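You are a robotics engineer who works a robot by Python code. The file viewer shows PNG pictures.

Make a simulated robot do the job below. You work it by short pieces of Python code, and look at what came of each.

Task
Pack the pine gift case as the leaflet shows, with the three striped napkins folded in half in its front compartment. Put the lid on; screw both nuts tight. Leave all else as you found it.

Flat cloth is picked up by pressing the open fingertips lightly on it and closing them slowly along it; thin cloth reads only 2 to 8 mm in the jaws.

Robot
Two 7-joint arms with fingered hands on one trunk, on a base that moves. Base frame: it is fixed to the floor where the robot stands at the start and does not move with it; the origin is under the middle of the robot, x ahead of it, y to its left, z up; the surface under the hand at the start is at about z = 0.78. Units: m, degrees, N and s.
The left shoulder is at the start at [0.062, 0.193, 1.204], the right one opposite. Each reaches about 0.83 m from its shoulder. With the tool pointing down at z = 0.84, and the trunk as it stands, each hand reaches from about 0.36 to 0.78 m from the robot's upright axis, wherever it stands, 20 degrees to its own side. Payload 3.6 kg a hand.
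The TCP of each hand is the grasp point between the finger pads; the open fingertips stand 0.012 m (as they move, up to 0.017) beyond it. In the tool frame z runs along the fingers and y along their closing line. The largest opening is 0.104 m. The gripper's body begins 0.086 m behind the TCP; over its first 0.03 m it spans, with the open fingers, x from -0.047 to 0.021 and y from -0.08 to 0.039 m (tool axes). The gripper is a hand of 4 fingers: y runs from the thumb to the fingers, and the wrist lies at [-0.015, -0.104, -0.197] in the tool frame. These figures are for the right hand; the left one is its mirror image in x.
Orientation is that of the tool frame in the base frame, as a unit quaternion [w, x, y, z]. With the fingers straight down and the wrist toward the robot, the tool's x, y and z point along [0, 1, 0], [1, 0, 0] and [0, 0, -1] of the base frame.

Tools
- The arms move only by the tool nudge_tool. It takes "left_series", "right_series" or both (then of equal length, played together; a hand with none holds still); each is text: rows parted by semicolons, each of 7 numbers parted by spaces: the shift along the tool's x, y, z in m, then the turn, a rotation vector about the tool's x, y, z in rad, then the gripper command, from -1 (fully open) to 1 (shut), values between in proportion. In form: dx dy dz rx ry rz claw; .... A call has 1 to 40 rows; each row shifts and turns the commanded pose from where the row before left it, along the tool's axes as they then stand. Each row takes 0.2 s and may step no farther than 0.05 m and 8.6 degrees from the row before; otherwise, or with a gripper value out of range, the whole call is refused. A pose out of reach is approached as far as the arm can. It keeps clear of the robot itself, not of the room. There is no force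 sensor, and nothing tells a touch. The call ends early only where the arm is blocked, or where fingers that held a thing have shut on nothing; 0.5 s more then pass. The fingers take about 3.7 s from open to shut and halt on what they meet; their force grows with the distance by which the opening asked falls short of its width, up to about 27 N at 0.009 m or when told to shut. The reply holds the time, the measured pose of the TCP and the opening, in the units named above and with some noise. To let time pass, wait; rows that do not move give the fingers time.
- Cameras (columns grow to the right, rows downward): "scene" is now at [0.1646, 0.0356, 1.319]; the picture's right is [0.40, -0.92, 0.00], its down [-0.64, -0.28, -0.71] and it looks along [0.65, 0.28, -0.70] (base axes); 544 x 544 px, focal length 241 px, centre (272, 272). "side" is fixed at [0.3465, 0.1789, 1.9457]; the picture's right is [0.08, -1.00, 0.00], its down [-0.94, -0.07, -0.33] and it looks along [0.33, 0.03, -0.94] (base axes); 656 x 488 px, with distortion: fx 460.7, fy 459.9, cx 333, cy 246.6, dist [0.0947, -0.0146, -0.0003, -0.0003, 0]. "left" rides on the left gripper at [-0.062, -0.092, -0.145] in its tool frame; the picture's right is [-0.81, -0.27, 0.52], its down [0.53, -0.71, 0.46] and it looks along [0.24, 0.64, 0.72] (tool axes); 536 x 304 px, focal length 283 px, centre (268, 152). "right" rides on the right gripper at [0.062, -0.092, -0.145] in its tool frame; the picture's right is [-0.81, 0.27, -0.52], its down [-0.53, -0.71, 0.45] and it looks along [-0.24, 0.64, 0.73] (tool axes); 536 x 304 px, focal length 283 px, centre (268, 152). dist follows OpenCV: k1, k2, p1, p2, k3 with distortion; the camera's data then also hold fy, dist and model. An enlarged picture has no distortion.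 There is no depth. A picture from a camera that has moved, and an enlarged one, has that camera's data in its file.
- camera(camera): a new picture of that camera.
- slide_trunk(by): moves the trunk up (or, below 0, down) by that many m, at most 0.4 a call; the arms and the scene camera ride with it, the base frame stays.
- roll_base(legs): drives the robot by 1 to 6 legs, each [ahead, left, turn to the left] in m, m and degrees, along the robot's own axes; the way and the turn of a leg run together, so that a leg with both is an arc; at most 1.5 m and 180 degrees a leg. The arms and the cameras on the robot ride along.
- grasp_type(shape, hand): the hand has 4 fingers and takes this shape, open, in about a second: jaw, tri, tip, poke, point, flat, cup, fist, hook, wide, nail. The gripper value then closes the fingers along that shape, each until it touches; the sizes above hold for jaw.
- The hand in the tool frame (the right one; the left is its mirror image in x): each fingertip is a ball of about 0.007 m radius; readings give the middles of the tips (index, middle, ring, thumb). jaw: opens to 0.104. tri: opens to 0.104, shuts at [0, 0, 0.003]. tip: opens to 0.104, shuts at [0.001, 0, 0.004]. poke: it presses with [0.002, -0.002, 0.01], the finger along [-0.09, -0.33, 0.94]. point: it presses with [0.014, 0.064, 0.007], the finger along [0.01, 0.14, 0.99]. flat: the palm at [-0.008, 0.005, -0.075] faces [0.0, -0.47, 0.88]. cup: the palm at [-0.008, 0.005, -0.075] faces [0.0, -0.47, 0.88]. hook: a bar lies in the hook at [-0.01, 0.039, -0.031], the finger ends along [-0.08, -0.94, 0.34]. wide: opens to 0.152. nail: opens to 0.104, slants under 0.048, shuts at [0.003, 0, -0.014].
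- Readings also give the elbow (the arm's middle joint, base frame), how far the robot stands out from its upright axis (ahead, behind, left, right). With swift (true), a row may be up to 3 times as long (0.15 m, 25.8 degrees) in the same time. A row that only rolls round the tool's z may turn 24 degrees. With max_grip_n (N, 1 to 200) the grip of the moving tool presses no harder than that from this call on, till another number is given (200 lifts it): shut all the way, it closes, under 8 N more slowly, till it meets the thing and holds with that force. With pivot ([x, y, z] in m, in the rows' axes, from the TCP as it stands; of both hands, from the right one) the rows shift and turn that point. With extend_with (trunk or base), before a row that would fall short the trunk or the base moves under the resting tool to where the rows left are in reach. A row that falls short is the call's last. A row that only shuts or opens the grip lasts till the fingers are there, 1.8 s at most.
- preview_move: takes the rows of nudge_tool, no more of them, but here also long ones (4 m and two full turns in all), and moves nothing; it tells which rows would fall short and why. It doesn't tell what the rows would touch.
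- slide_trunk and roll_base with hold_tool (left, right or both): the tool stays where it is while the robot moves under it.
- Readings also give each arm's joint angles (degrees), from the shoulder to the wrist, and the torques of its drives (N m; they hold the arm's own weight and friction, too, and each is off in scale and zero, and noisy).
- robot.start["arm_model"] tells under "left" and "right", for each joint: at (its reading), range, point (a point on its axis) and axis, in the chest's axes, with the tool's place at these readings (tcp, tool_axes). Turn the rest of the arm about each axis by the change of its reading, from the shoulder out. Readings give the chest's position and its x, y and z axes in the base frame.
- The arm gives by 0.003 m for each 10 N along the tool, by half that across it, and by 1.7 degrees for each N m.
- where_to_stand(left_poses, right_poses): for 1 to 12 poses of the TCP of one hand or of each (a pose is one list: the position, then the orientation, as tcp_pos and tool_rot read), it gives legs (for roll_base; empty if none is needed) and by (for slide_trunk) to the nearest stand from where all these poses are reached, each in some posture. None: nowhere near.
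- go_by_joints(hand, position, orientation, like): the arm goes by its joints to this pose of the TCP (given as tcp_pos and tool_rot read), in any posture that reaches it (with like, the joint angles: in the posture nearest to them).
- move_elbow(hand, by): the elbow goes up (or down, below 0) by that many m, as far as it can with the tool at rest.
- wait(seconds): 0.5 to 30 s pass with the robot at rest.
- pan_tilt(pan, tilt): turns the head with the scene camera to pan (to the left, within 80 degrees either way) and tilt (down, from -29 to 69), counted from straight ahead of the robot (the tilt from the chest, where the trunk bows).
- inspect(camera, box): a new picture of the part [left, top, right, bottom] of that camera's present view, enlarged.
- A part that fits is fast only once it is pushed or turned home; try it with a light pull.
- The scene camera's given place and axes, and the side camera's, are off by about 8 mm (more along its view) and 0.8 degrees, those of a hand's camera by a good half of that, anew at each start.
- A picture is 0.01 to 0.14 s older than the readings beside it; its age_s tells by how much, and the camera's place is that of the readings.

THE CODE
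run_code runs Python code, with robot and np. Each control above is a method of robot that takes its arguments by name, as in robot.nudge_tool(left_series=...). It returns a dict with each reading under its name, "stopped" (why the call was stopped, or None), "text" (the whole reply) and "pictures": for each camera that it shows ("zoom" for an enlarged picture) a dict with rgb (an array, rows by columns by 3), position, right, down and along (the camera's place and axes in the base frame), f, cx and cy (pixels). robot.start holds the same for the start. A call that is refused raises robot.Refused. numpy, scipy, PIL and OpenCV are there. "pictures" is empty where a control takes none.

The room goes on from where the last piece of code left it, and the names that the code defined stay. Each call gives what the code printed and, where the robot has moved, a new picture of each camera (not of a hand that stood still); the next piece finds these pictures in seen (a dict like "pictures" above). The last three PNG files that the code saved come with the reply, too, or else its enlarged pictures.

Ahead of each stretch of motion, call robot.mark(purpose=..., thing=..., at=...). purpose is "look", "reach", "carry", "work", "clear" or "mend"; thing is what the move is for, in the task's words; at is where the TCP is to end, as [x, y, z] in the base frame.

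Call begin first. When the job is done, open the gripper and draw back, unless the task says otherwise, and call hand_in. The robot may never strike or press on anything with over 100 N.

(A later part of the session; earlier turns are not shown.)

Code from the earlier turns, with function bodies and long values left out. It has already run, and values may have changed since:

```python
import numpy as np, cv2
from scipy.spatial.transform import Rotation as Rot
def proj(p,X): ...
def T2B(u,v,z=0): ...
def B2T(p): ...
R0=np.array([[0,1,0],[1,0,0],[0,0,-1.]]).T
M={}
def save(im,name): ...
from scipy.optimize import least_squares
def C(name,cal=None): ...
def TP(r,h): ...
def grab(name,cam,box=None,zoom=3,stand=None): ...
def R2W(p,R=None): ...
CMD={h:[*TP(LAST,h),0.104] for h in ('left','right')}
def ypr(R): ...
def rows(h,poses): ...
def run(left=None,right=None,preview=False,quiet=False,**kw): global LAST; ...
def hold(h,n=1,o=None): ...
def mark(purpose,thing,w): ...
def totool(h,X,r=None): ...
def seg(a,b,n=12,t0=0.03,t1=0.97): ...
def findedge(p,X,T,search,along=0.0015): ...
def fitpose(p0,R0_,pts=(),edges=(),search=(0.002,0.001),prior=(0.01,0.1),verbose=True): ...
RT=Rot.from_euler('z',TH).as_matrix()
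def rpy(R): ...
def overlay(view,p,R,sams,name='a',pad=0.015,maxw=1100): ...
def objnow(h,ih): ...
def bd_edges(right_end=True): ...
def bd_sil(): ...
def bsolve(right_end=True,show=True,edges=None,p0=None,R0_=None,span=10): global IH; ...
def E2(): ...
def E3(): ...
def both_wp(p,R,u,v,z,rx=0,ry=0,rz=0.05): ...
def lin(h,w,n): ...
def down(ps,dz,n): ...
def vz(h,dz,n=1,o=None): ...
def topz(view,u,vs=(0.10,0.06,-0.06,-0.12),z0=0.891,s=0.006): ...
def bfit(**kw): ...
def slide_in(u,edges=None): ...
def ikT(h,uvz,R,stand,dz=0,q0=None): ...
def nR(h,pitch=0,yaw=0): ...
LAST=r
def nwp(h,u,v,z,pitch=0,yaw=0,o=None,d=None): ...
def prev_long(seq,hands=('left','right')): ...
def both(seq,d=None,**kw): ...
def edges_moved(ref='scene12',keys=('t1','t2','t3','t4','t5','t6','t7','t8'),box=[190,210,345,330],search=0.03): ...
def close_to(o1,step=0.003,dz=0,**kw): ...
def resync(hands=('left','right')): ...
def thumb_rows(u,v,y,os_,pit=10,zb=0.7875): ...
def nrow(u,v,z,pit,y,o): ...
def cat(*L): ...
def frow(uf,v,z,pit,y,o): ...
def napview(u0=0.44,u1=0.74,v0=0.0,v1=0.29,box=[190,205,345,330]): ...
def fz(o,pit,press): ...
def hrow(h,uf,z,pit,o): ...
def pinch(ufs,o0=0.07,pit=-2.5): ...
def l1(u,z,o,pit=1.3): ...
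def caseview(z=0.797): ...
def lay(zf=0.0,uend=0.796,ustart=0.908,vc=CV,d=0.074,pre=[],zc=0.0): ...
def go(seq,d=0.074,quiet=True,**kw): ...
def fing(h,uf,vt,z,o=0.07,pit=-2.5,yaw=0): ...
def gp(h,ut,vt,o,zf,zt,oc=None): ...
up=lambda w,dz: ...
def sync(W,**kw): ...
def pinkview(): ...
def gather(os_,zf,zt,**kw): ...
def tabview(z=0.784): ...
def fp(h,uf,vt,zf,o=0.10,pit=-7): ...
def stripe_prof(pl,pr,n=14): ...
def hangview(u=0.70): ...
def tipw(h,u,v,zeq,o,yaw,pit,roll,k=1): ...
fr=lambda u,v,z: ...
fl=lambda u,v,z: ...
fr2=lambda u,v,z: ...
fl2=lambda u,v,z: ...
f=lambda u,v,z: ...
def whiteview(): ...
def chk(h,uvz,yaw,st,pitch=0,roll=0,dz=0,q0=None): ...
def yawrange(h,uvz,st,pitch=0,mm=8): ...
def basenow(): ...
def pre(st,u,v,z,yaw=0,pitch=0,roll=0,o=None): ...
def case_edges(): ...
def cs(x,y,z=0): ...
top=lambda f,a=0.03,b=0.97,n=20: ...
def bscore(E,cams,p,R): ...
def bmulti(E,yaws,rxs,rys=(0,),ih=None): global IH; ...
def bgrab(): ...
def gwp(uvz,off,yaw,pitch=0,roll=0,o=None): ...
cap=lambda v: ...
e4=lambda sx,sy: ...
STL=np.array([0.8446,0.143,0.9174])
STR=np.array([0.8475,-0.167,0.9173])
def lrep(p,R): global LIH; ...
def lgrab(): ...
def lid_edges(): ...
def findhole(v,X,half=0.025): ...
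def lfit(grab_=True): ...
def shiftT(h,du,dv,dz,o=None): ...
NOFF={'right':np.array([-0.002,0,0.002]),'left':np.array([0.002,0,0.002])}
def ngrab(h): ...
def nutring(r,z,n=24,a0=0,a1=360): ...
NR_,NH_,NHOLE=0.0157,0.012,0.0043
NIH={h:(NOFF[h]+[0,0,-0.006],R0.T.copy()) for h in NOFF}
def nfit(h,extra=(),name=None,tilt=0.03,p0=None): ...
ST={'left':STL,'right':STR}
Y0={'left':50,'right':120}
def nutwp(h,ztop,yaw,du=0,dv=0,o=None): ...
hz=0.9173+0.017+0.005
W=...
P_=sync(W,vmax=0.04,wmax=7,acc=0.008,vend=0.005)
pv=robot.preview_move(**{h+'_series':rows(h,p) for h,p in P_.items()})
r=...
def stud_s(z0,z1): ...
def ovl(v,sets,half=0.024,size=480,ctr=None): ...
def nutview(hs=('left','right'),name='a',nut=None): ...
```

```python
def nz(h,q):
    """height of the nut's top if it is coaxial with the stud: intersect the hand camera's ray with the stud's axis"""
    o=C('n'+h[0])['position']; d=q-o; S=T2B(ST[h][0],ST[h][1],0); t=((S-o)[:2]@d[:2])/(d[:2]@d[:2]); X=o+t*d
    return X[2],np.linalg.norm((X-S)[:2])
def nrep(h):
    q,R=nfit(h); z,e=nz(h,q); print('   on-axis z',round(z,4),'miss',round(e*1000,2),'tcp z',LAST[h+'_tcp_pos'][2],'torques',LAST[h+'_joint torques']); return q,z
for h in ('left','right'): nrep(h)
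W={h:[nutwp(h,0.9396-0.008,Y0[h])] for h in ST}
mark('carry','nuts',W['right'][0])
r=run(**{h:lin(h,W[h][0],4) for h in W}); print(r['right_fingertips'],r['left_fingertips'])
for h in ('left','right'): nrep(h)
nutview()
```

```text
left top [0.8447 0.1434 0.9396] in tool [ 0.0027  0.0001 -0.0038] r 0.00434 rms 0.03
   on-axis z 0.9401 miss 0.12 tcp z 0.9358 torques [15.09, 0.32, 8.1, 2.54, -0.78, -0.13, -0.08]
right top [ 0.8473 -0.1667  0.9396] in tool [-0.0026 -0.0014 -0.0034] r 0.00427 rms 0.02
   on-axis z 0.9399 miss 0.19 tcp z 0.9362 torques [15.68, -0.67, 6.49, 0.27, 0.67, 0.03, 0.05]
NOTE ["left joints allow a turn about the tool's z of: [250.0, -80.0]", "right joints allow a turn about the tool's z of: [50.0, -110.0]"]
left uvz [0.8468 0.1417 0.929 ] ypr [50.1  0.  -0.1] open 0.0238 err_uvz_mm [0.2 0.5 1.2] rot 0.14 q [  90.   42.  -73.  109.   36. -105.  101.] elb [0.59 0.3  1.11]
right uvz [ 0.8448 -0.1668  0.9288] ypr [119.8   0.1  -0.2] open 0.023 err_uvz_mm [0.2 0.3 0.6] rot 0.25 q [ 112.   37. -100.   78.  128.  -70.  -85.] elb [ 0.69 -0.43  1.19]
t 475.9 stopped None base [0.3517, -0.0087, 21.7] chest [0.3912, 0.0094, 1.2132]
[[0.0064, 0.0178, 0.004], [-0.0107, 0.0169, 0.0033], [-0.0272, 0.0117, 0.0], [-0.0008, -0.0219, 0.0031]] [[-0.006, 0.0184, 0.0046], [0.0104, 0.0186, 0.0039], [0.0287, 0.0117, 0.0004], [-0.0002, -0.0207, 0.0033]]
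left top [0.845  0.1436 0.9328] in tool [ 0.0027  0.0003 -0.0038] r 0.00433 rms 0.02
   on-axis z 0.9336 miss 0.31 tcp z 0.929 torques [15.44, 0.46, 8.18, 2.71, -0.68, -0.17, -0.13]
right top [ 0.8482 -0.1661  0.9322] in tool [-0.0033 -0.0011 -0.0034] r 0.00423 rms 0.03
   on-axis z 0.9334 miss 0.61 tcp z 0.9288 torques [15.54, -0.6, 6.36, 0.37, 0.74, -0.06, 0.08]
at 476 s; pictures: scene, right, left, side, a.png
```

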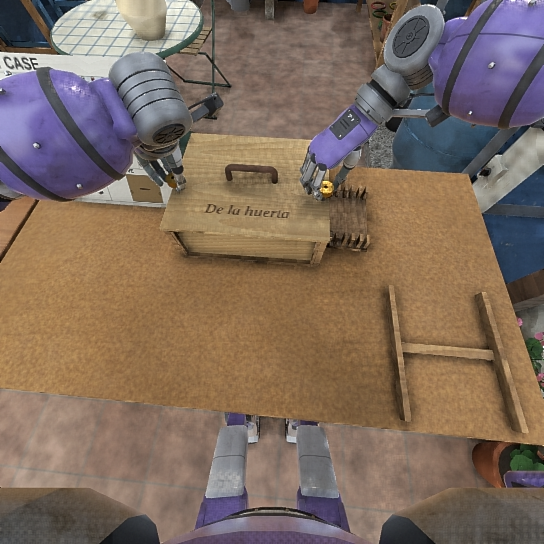

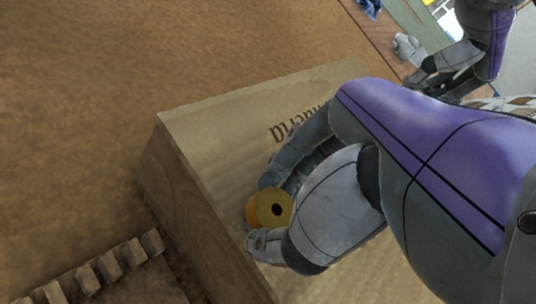

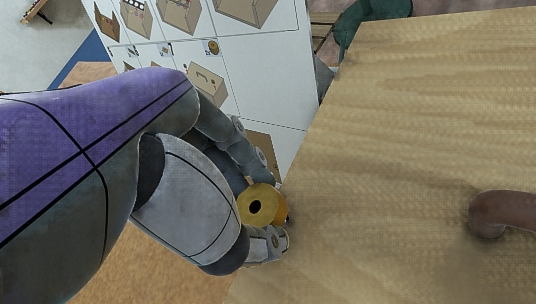

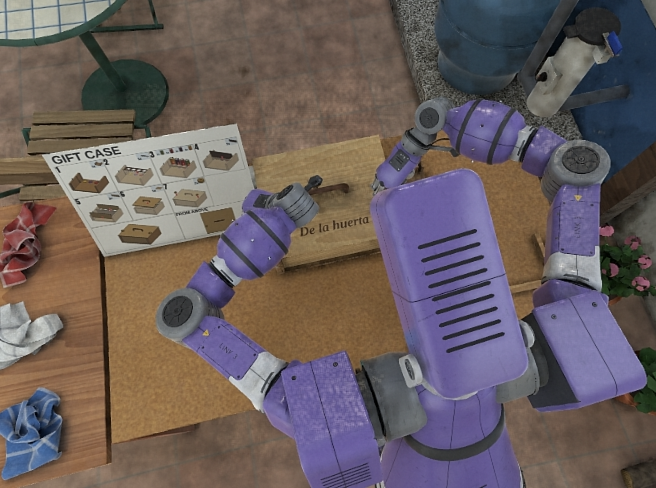

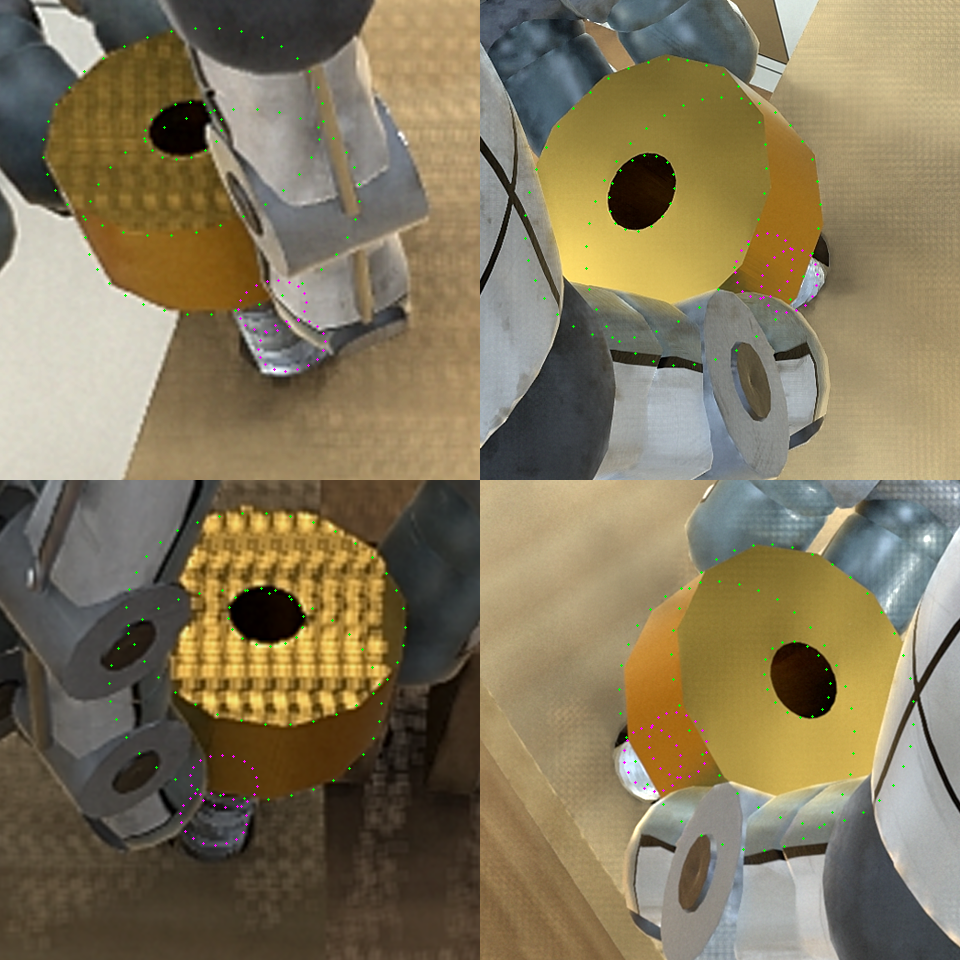

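```python
RC=0.016
def gon(z,k0=0,k1=12,n=3):
    out=[]
    for k in range(k0,k1):
        a,b=np.radians(30*k),np.radians(30*k+30); out+=seg((RC*np.cos(a),RC*np.sin(a),z),(RC*np.cos(b),RC*np.sin(b),z),n,0.25,0.75)
    return out
def occluded(h,c,X):
    """rough test: finger capsules between camera and point"""
    tp,tR=R2W(*TP(LAST,h)); ft=np.array(LAST[h+'_fingertips']); o=c['position']; d=X-o; L=np.linalg.norm(d); d=d/L
    sx=1 if h=='right' else -1
    for i,f in enumerate(ft):
        chain=[(f,0.0075),(f+[0,0.008,-0.012],0.0095),(f+[0,0.017,-0.034],0.0105),(f+[0,0.010,-0.075],0.012)] if i<3 else [(f,0.0085),(f+[0,-0.008,-0.016],0.0115),(f+[-0.004*sx,-0.012,-0.04],0.012),(f+[-0.01*sx,-0.012,-0.07],0.018)]
        for (a,ra),(b,rb) in zip(chain[:-1],chain[1:]):
            for t in np.linspace(0,1,6):
                Pq=tp+tR@(a+(b-a)*t); s=(Pq-o)@d
                if s<L and np.linalg.norm(Pq-o-s*d)<ra+(rb-ra)*t+0.0005: return True
    return False
def nut_edges(h,p,R,views):
    E=[]
    for v in views:
        c=C(v); dv=R.T@(c['position']-p); dv=dv[:2]/np.linalg.norm(dv[:2])
        top_=[s for s in gon(0)+nutring(NHOLE,0,16) if not occluded(h,c,p+R@s[0])]
        bot=[s for s in gon(-NH_) if s[0][:2]@dv/RC>0.25 and not occluded(h,c,p+R@s[0])]
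        if top_: E.append((v,top_))
        if bot: E.append((v,bot))
    return E
def findedge2(p,X,T,search,along=0.0005): return findedge_o(p,X,T,search,along)
findedge_o=globals().get('findedge_o',findedge)
def nfull(h,p0=None,name=None,scene=True):
    global findedge
    q,R=nfit(h) if p0 is None else (p0,objnow(h,NIH[h])[1]); views=['n'+h[0]]
    if scene:
        S=T2B(ST[h][0],ST[h][1],0); uv=proj(C('sE'),S+[0,0,0.92])[0]; x=272+(uv[0]-M['sE']['cx'])/6; y=272+(uv[1]-M['sE']['cy'])/6
        grab('s'+h[0]+'n','scene',[x-40,y-40,x+40,y+40],6); views.append('s'+h[0]+'n')
    findedge=findedge2; best=None
    try:
        cams={v:C(v) for v in views}
        for a in range(0,30,6):
            R1=RT@Rot.from_euler('z',a,degrees=True).as_matrix(); E=nut_edges(h,q,R1,views)
            p2,R2=fitpose(q,R1,[],E,search=(0.001,0.0006),prior=(0.001,[0.05,0.05,0.2]),verbose=False)
            n=0;tot=0
            for v,sam in E:
                for m,t in sam:
                    tot+=1; e=findedge(cams[v],p2+R2@m,R2@t,0.0006)
                    if e and abs((proj(cams[v],p2+R2@m)[0]-e[0])@e[1])/e[2]<0.00015: n+=1
            if best is None or n>best[0]: best=(n,tot,p2,R2,E)
    finally: findedge=findedge_o
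    n,tot,p2,R2,E=best; ax=B2T(R2[:,2]); bt=B2T(p2+R2@np.array([0,0,-0.017]))
    print('  ',h,'fit',n,'/',tot,'top',B2T(p2),'axis tilt deg',np.round(np.degrees(ax[:2]),1),'spin',round(rpy(R2)[2]%30,1),'bottom-stud mm',np.round((bt-ST[h])*1000,1))
    return p2,R2,E
def nshow(res,name='a'):
    rowsI=[]
    for h,(p2,R2,E) in res.items():
        rowsI.append(np.hstack([ovl(v,[(np.array([p2+R2@m for vv,sam in E if vv==v for m,t in sam]+[p2]),(0,255,0))],ctr=p2-[0,0,0.008],half=0.028) for v in ('s'+h[0]+'n','n'+h[0])]))
    save(np.vstack(rowsI),name)
res={h:nfull(h) for h in ST}; nshow(res)
```

```text
left top [0.845  0.1436 0.9328] in tool [ 0.0027  0.0003 -0.0038] r 0.00433 rms 0.02
   left fit 45 / 72 top [0.845  0.1432 0.9331] axis tilt deg [ 0.4 -0.8] spin 22.5 bottom-stud mm [ 0.3  0.4 -1.3]
right top [ 0.8482 -0.1661  0.9322] in tool [-0.0033 -0.0011 -0.0034] r 0.00423 rms 0.03
   right fit 36 / 94 top [ 0.8479 -0.1665  0.9325] axis tilt deg [-2.2 -0. ] spin 6.3 bottom-stud mm [ 1.   0.5 -1.7]
at 476 s; pictures: a.png
```

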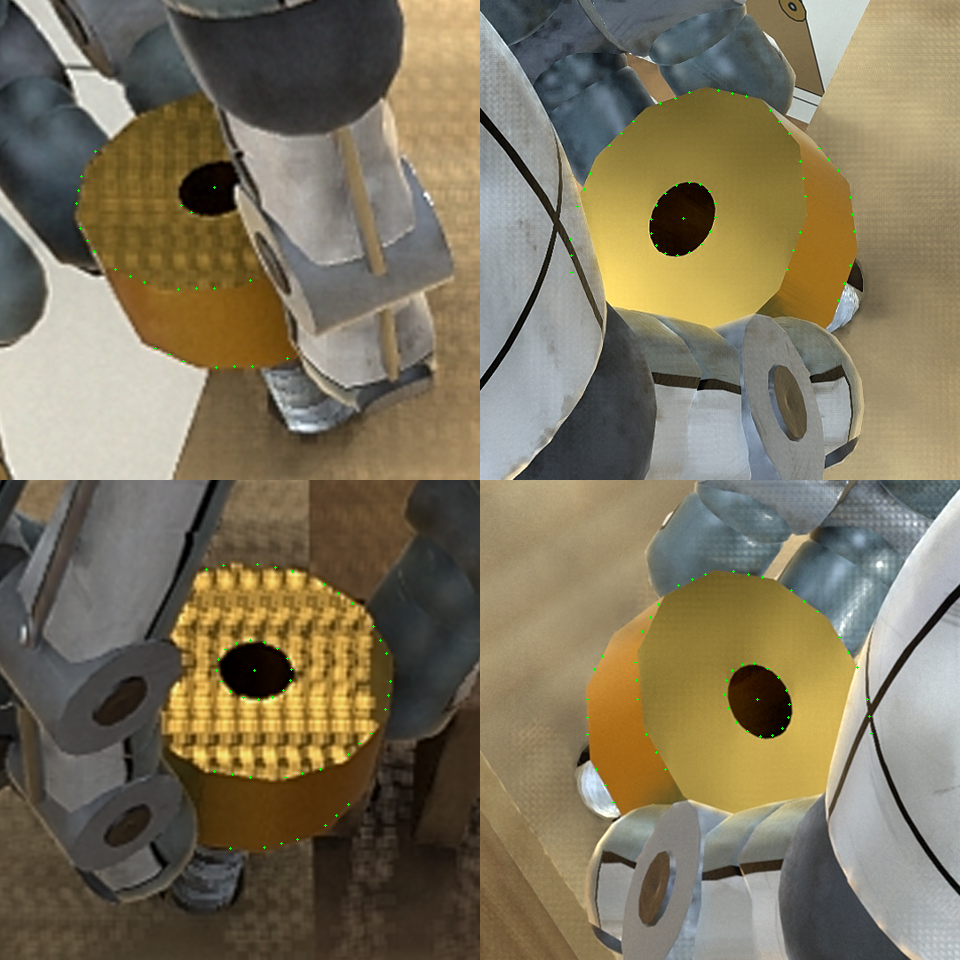

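```python
mark('work','nuts',shiftT('right',-0.0005,-0.0003,-0.003))
r=run(left=lin('left',shiftT('left',-0.0002,-0.0002,-0.003),2),right=lin('right',shiftT('right',-0.0005,-0.0003,-0.003),2)); print(r['right_fingertips'],r['left_fingertips'])
for h in ('left','right'): print(h,r[h+'_joint torques'])
res={h:nfull(h) for h in ST}; nshow(res)
```

```text
NOTE ["left joints allow a turn about the tool's z of: [250.0, -80.0]", "right joints allow a turn about the tool's z of: [50.0, -110.0]"]
left uvz [0.8469 0.1418 0.9258] ypr [50.1 -0.   0. ] open 0.0238 err_uvz_mm [0.4 0.8 1. ] rot 0.07 q [  90.   42.  -73.  108.   36. -105.  101.] elb [0.59 0.3  1.11]
right uvz [ 0.8439 -0.1669  0.9258] ypr [119.8   0.1  -0.2] open 0.023 err_uvz_mm [-0.2  0.5  0.6] rot 0.25 q [ 112.   37. -100.   78.  128.  -70.  -85.] elb [ 0.69 -0.43  1.18]
t 476.5 stopped None base [0.3517, -0.0087, 21.7] chest [0.3912, 0.0094, 1.2132]
[[0.0064, 0.0178, 0.004], [-0.0107, 0.0169, 0.0033], [-0.0272, 0.0117, 0.0], [-0.0008, -0.0219, 0.0031]] [[-0.006, 0.0184, 0.0046], [0.0104, 0.0186, 0.0039], [0.0287, 0.0117, 0.0004], [-0.0002, -0.0207, 0.0033]]
left [15.38, 0.24, 8.1, 2.54, -0.8, -0.12, -0.09]
right [15.59, 0.02, 6.41, 0.57, 0.7, 0.02, 0.09]
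left top [0.8449 0.1437 0.9296] in tool [ 0.0027  0.0002 -0.0038] r 0.00433 rms 0.02
   left fit 46 / 72 top [0.8449 0.1433 0.9299] axis tilt deg [ 0.1 -1.1] spin 22.5 bottom-stud mm [ 0.3  0.7 -4.5]
right top [ 0.8469 -0.1665  0.9292] in tool [-0.0028 -0.0012 -0.0034] r 0.00423 rms 0.03
   right fit 58 / 95 top [ 0.8467 -0.1668  0.9295] axis tilt deg [-1.5  0.5] spin 8.3 bottom-stud mm [-0.3  0.  -4.8]
at 477 s; pictures: scene, right, left, side, a.png
```

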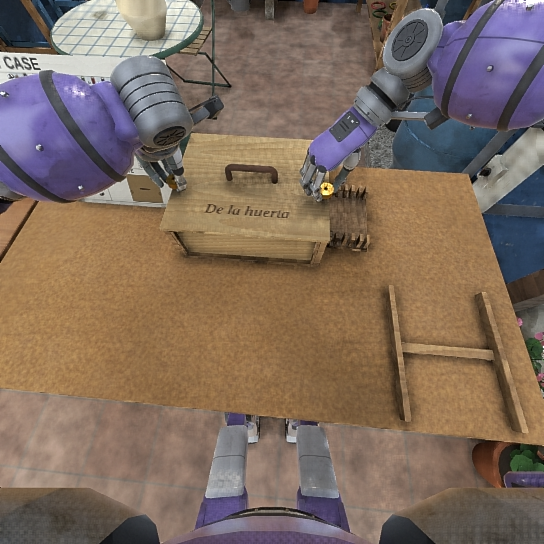

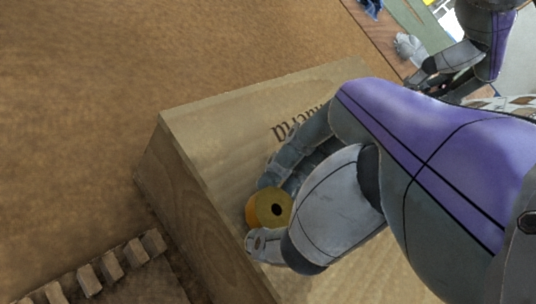

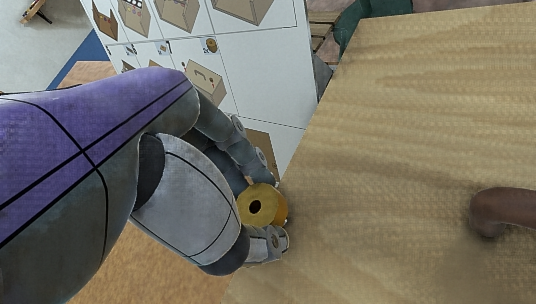

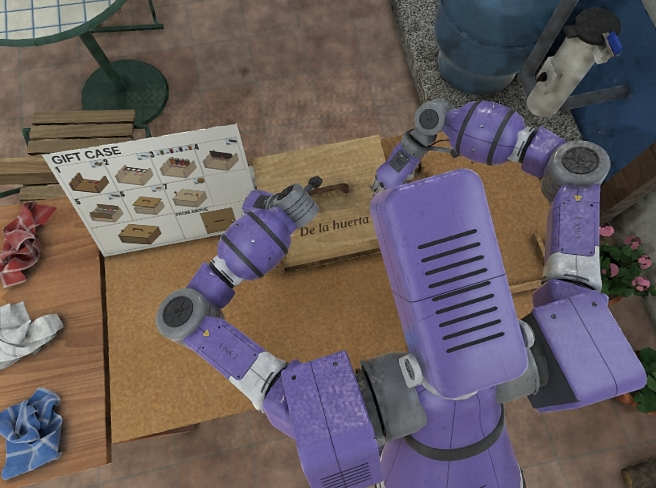

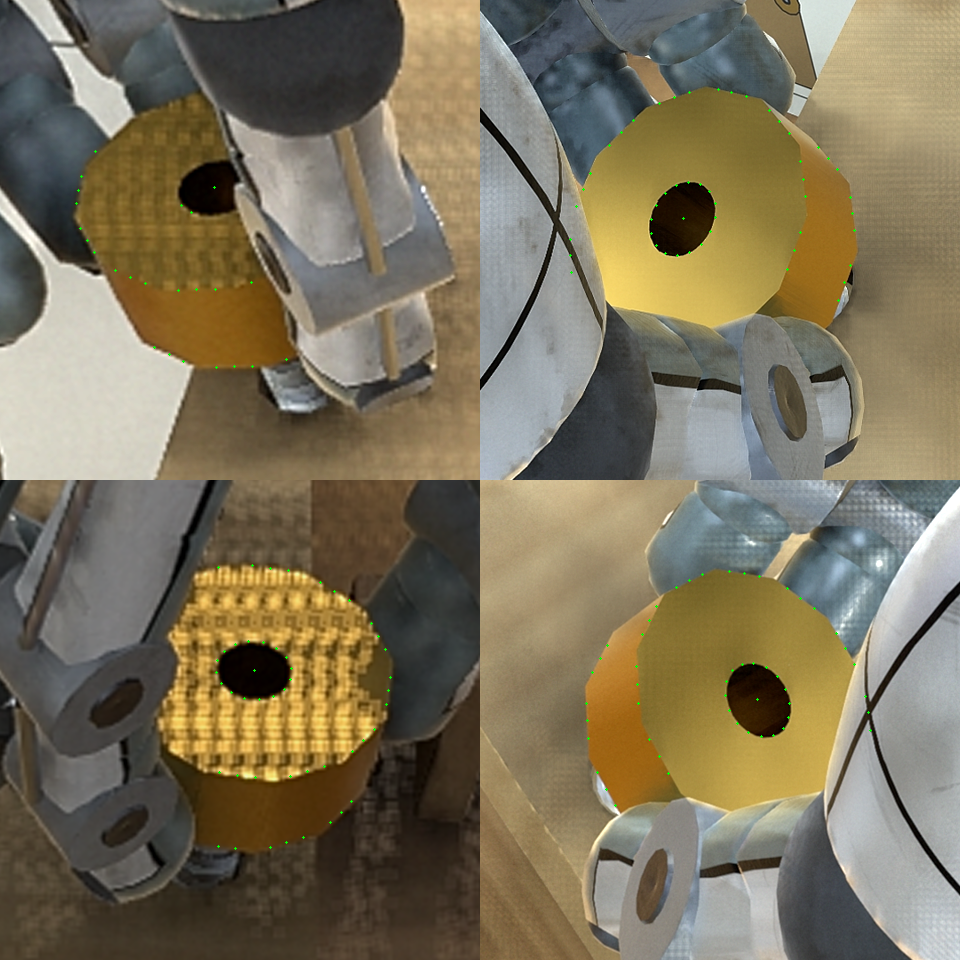

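```python
mark('work','nuts',shiftT('right',0,0,-0.005))
r=run(left=lin('left',shiftT('left',-0.0001,-0.0002,-0.005),2),right=lin('right',shiftT('right',0.0002,0,-0.005),2)); print(r['right_fingertips'],r['left_fingertips'])
for h in ('left','right'): print(h,r[h+'_joint torques'])
res={h:nfull(h) for h in ST}; nshow(res)
```

```text
NOTE ["left joints allow a turn about the tool's z of: [250.0, -80.0]", "right joints allow a turn about the tool's z of: [50.0, -110.0]"]
left uvz [0.8465 0.1414 0.9205] ypr [50. -0.  0.] open 0.0235 err_uvz_mm [0.2 0.6 0.7] rot 0.04 q [  89.   42.  -74.  108.   36. -104.  102.] elb [0.59 0.3  1.1 ]
right uvz [ 0.8445 -0.1667  0.9206] ypr [119.8   0.1  -0.2] open 0.023 err_uvz_mm [0.2 0.7 0.4] rot 0.25 q [ 111.   37. -100.   78.  128.  -70.  -85.] elb [ 0.69 -0.43  1.18]
t 477.2 stopped None base [0.3517, -0.0087, 21.7] chest [0.3913, 0.0095, 1.2132]
[[0.0069, 0.0168, 0.0037], [-0.0107, 0.0169, 0.0033], [-0.0272, 0.0117, 0.0], [0.0009, -0.0219, 0.0029]] [[-0.006, 0.0184, 0.0046], [0.0104, 0.0186, 0.0039], [0.0287, 0.0117, 0.0004], [-0.0002, -0.0207, 0.0033]]
left [14.98, 0.41, 7.79, 2.81, -0.51, -0.03, -0.1]
right [15.36, -0.69, 6.18, 0.36, 0.68, -0.13, 0.07]
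left top [0.8445 0.1435 0.9243] in tool [ 0.0029  0.0003 -0.0038] r 0.00434 rms 0.02
   left fit 49 / 72 top [0.8446 0.143  0.9246] axis tilt deg [ 0.3 -1.1] spin 22.0 bottom-stud mm [-0.1  0.3 -9.7]
right top [ 0.8472 -0.1666  0.924 ] in tool [-0.0025 -0.0013 -0.0034] r 0.00425 rms 0.03
   right fit 34 / 93 top [ 0.8469 -0.167   0.9242] axis tilt deg [-1.8 -0.1] spin 5.4 bottom-stud mm [ -0.1   0.  -10.1]
at 477 s; pictures: scene, right, left, side, a.png
```

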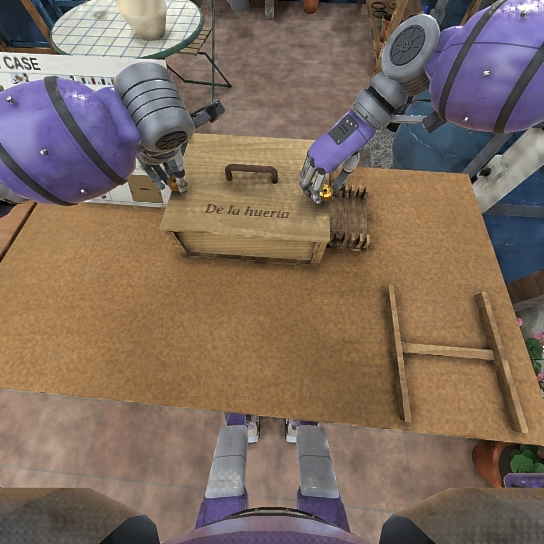

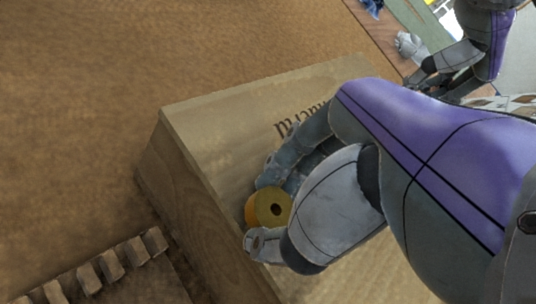

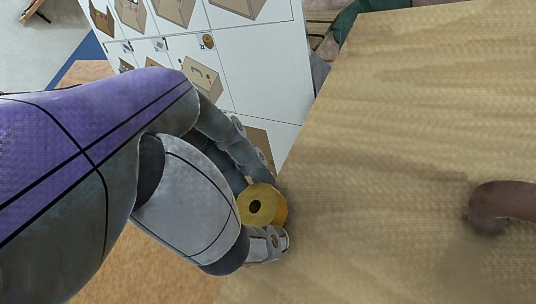

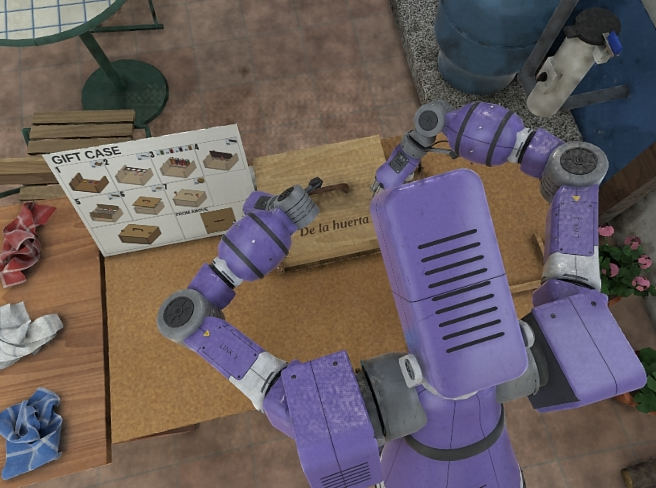

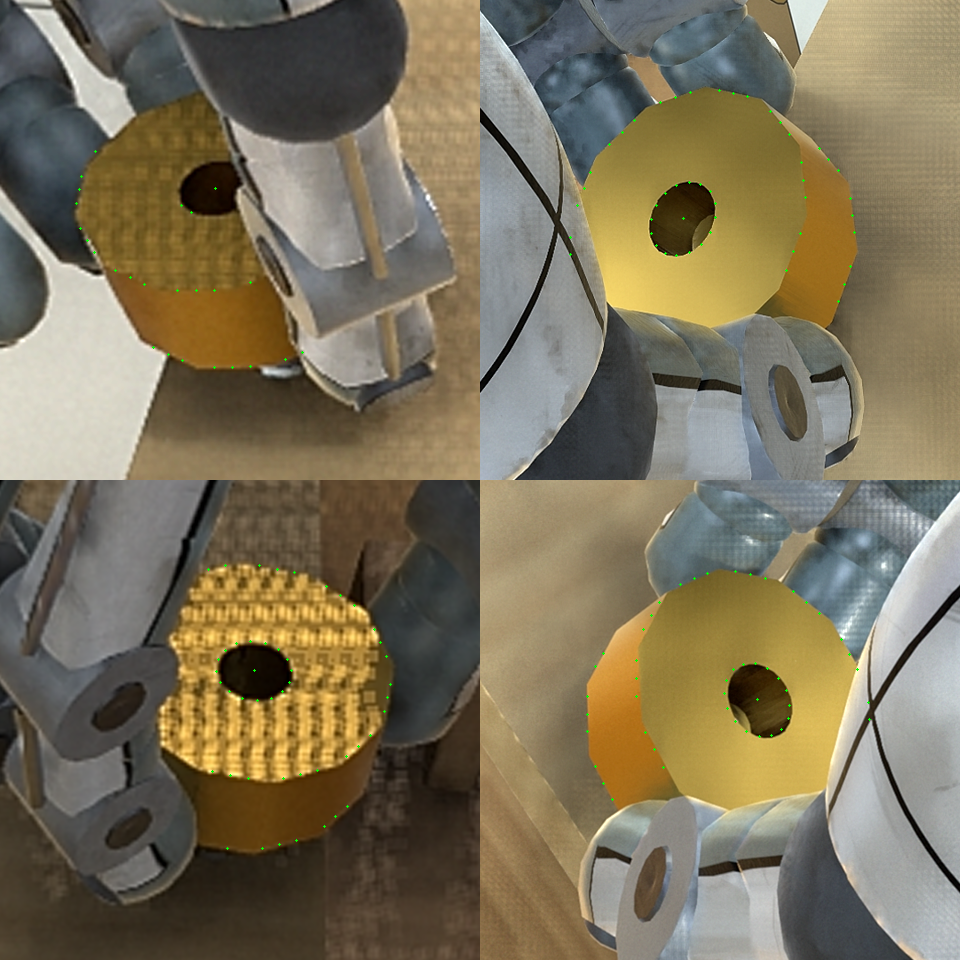

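```python
mark('work','nuts',shiftT('right',0,0,-0.0055))
r=run(left=lin('left',shiftT('left',0,0,-0.0055),3),right=lin('right',shiftT('right',0,0,-0.0055),3)); print(r['right_fingertips'],r['left_fingertips'])
for h in ('left','right'): print(h,r[h+'_joint torques'])
res={h:nfull(h) for h in ST}; nshow(res)
```

```text
NOTE ["left joints allow a turn about the tool's z of: [250.0, -80.0]", "right joints allow a turn about the tool's z of: [50.0, -110.0]"]
left uvz [0.8466 0.1417 0.9162] ypr [50.1  0.1 -0.1] open 0.0235 err_uvz_mm [0.3 0.9 1.9] rot 0.18 q [  89.   42.  -74.  108.   35. -104.  102.] elb [0.59 0.3  1.1 ]
right uvz [ 0.8446 -0.1668  0.9166] ypr [119.8   0.2  -0.3] open 0.023 err_uvz_mm [0.4 0.6 1.9] rot 0.48 q [ 111.   37. -100.   77.  128.  -70.  -85.] elb [ 0.69 -0.43  1.18]
t 478.1 stopped None base [0.3517, -0.0086, 21.7] chest [0.3911, 0.0096, 1.2133]
[[0.0069, 0.0168, 0.0037], [-0.0107, 0.0169, 0.0033], [-0.0272, 0.0117, 0.0], [0.0009, -0.0219, 0.0029]] [[-0.006, 0.0184, 0.0046], [0.0114, 0.0194, 0.0033], [0.0287, 0.0117, 0.0004], [-0.0003, -0.0206, 0.0029]]
left [13.56, -0.07, 7.34, 3.4, -0.15, 0.18, -0.1]
right [13.94, -0.85, 5.44, 0.75, 0.79, -0.6, 0.11]
left top [0.8444 0.1443 0.92  ] in tool [ 0.0034  0.0006 -0.0038] r 0.00434 rms 0.02
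   left fit 49 / 74 top [0.8445 0.1436 0.9206] axis tilt deg [-0.6 -0.4] spin 22.2 bottom-stud mm [  0.    0.8 -13.8]
right top [ 0.848  -0.1667  0.92  ] in tool [-0.003  -0.0016 -0.0034] r 0.0043 rms 0.03
   right fit 47 / 93 top [ 0.8478 -0.167   0.9203] axis tilt deg [-0.1 -0.4] spin 8.0 bottom-stud mm [  0.3   0.1 -14. ]
at 478 s; pictures: scene, right, left, side, a.png
```

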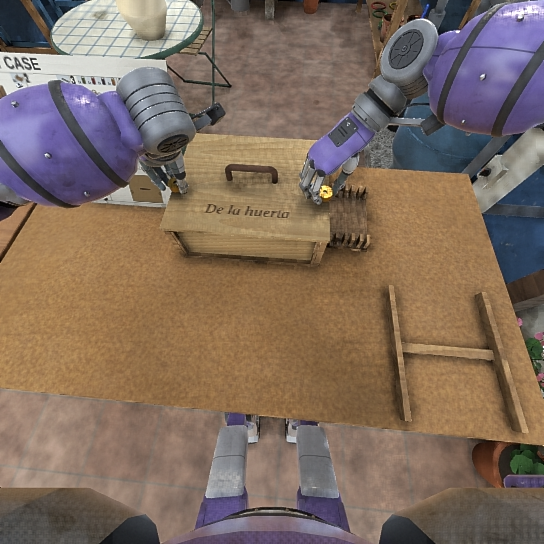

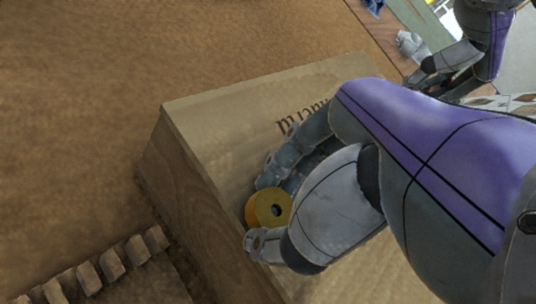

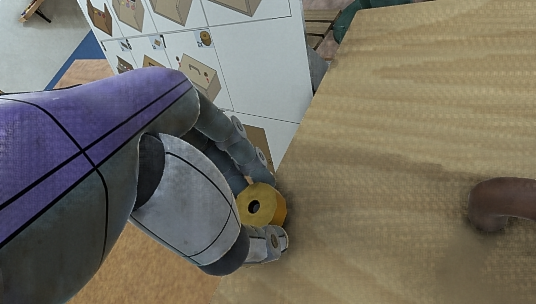

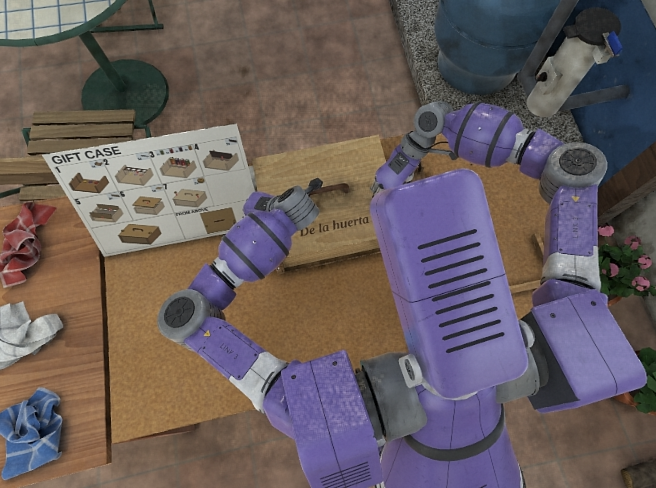

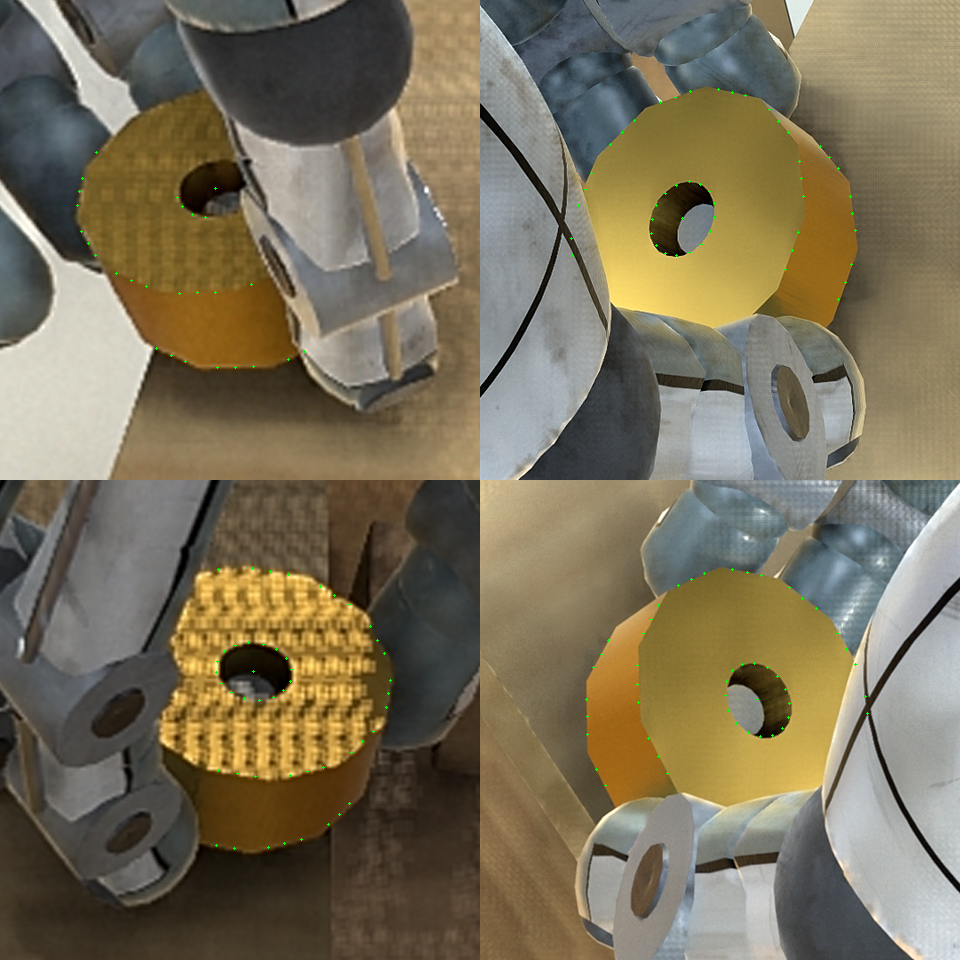

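```python
NIH['left']=(np.array([0.003,0.0004,-0.0038]),NIH['left'][1]); NIH['right']=(np.array([-0.0027,-0.0014,-0.0034]),NIH['right'][1])
def ease(n,ramp=3):
    v=np.minimum(1,np.minimum(np.arange(1,n+1),np.arange(n,0,-1))/ramp); return np.cumsum(v)/v.sum()
def stroke(h,y0,y1,z0,z1,n,o=0.0,du=0,dv=0):
    return [nutwp(h,z0+(z1-z0)*t,y0+(y1-y0)*t,du,dv,o) for t in ease(n)]
zc={h:CMD[h][0][2]-NIH[h][0][2] for h in ST}; print(zc)
P_={h:stroke(h,Y0[h],Y0[h]-170,zc[h],zc[h]-0.001,23) for h in ST}
pv=robot.preview_move(**{h+'_series':rows(h,p) for h,p in P_.items()}); print(pv['text'][:300])
if 'every row is in reach' in pv['text']:
    mark('work','nuts',P_['right'][-1]); r=run(**P_,max_grip_n=12); print(r['right_fingertips'],r['left_fingertips'])
    for h in ('left','right'): print(h,r[h+'_joint torques'])
    res={h:nfull(h) for h in ST}; nshow(res)
```

```text
{'left': np.float64(0.9180999999999993), 'right': np.float64(0.918099999999999)}
every row is in reach
left fingertips at the last pose, as now bent (base frame): [[0.756, 0.362, 0.911], [0.772, 0.357, 0.911], [0.791, 0.36, 0.915], [0.771, 0.398, 0.912]]
right fingertips at the last pose, as now bent (base frame): [[0.88, 0.079, 0.911], [0.871, 0.063, 0.911], [0.857, 0.053, 0.91
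NOTE ["left joints allow a turn about the tool's z of: [80.0, -250.0]", "right joints allow a turn about the tool's z of: [50.0, -100.0]"]
left uvz [0.8421 0.1449 0.9158] ypr [-120.1    0.1   -0.1] open 0.0227 err_uvz_mm [-0.1  0.   2.5] rot 0.17 q [  98.   36.  -75.   57.  112.  -97. -104.] elb [0.62 0.27 1.14]
right uvz [ 0.8503 -0.1665  0.916 ] ypr [-50.   -0.3   0. ] open 0.021 err_uvz_mm [-0.2 -0.1  2.3] rot 0.26 q [ 112.   25. -104.  103.   58. -102.  135.] elb [ 0.72 -0.37  1.18]
t 483.1 stopped None base [0.3518, -0.0087, 21.7] chest [0.3914, 0.0092, 1.213]
[[0.0069, 0.0168, 0.0037], [-0.0107, 0.0169, 0.0033], [-0.0272, 0.0117, 0.0], [0.0012, -0.0212, 0.0031]] [[-0.006, 0.0184, 0.0046], [0.0114, 0.0194, 0.0033], [0.0287, 0.0117, 0.0004], [-0.0003, -0.0206, 0.0029]]
left [18.65, 1.34, 6.4, 1.09, 0.14, -0.49, -0.16]
right [13.53, -1.33, 5.59, 0.41, -0.44, -0.47, 0.02]
left top [0.8446 0.1422 0.9196] in tool [ 0.0034  0.0011 -0.0038] r 0.00437 rms 0.02
   left fit 44 / 64 top [0.8443 0.1432 0.9207] axis tilt deg [0.3 0.6] spin 3.8 bottom-stud mm [ -0.4   0.  -13.7]
right top [ 0.8472 -0.1679  0.9194] in tool [-0.0032 -0.0009 -0.0034] r 0.00433 rms 0.05
   right fit 76 / 96 top [ 0.8472 -0.1673  0.9201] axis tilt deg [-0.6  0. ] spin 15.2 bottom-stud mm [ -0.1  -0.3 -14.2]
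at 483 s; pictures: scene, right, left, side, a.png
```

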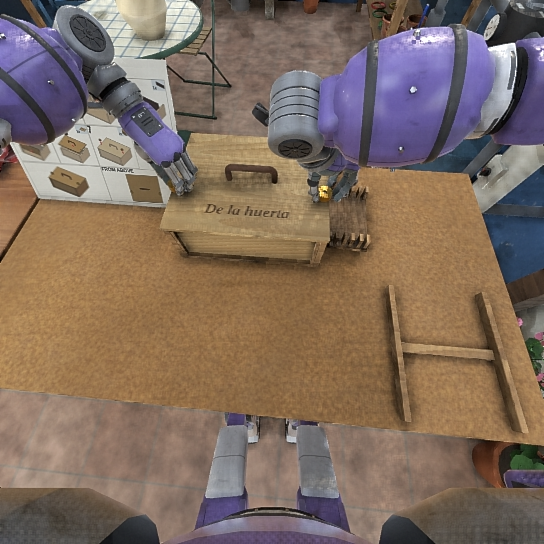

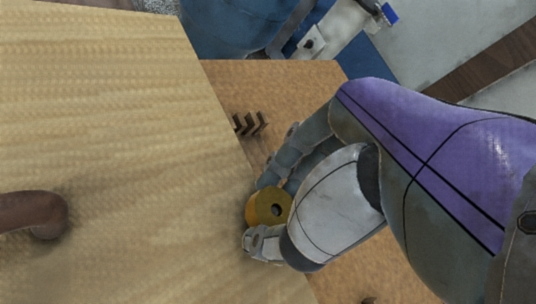

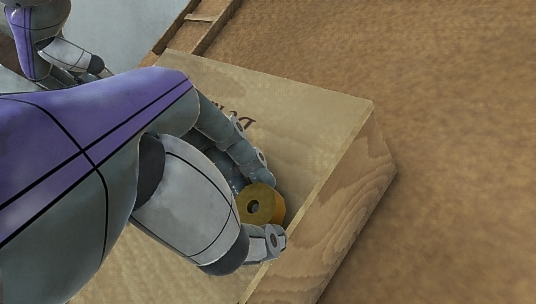

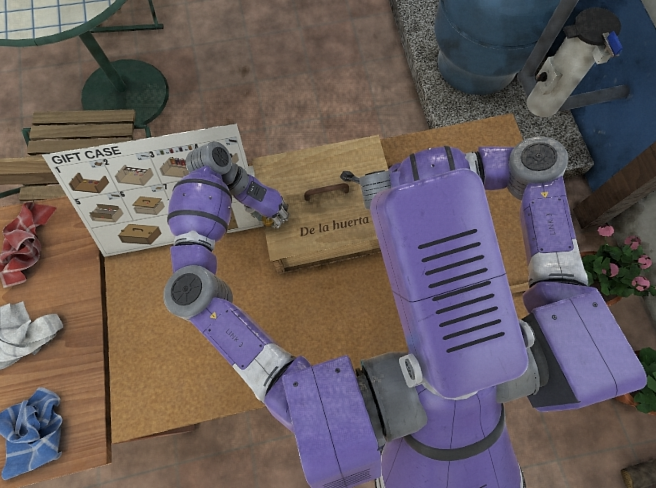

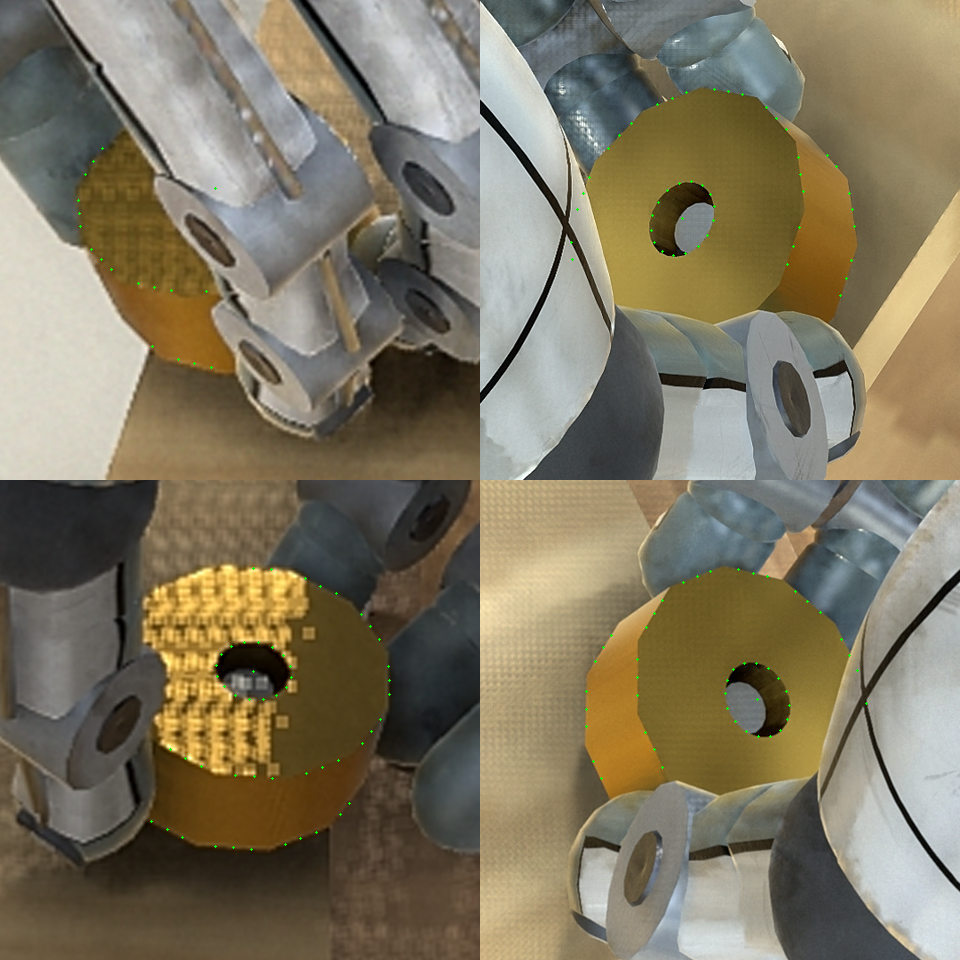

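```python
def studdepth(h,p2):
    c=C('n'+h[0]); d=p2-c['position']; e=np.r_[d[:2],0]/np.linalg.norm(d[:2]); t=np.array([-e[1],e[0],0])
    ds=np.arange(-0.002,0.006,0.00002); out=[]
    for a in np.radians([-30,-15,0,15,30]):
        X=p2+0.003*(e*np.cos(a)+t*np.sin(a))-ds[:,None]*np.array([0,0,1.]); uv=proj(c,X).astype(np.float32)
        rgb=cv2.remap(c['rgb'],uv[:,:1],uv[:,1:],cv2.INTER_LINEAR)[:,0].astype(float)
        from scipy.ndimage import gaussian_filter1d
        g=gaussian_filter1d(rgb[:,2],6,order=1); out.append(ds[np.argmax(g)])
    return np.round(np.array(out)*1000,2)
LOG=[]
def ncheck(name='a'):
    res={}
    for h in ST:
        q,R=nfit(h); res[h]=nfull(h,p0=q); dd=studdepth(h,q); tp,tR=R2W(*TP(LAST,h)); yaw=ypr(tR)[0]
        print('   stud depth mm',dd,'spin rel hand',round((rpy(res[h][1])[2]-yaw)%30,1),'torques',LAST[h+'_joint torques']); LOG.append((LAST['time_s'],h,float(np.median(dd)),res[h][0][2]))
    nshow(res,name); return res
res=ncheck()
```

```text
left top [0.8446 0.1422 0.9196] in tool [ 0.0034  0.0011 -0.0038] r 0.00437 rms 0.02
   left fit 41 / 64 top [0.8443 0.1432 0.9207] axis tilt deg [-0.2  0.4] spin 3.1 bottom-stud mm [ -0.3   0.  -13.7]
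   stud depth mm [3.1  3.18 3.18 3.12 3.16] spin rel hand 3.1 torques [18.65, 1.34, 6.4, 1.09, 0.14, -0.49, -0.16]
right top [ 0.8472 -0.1679  0.9194] in tool [-0.0032 -0.0009 -0.0034] r 0.00433 rms 0.05
   right fit 72 / 96 top [ 0.8472 -0.1673  0.9201] axis tilt deg [-0.6 -0.1] spin 15.0 bottom-stud mm [ -0.1  -0.3 -14.2]
   stud depth mm [3.02 3.06 3.02 3.06 3.04] spin rel hand 5.0 torques [13.53, -1.33, 5.59, 0.41, -0.44, -0.47, 0.02]
at 483 s; pictures: a.png
```

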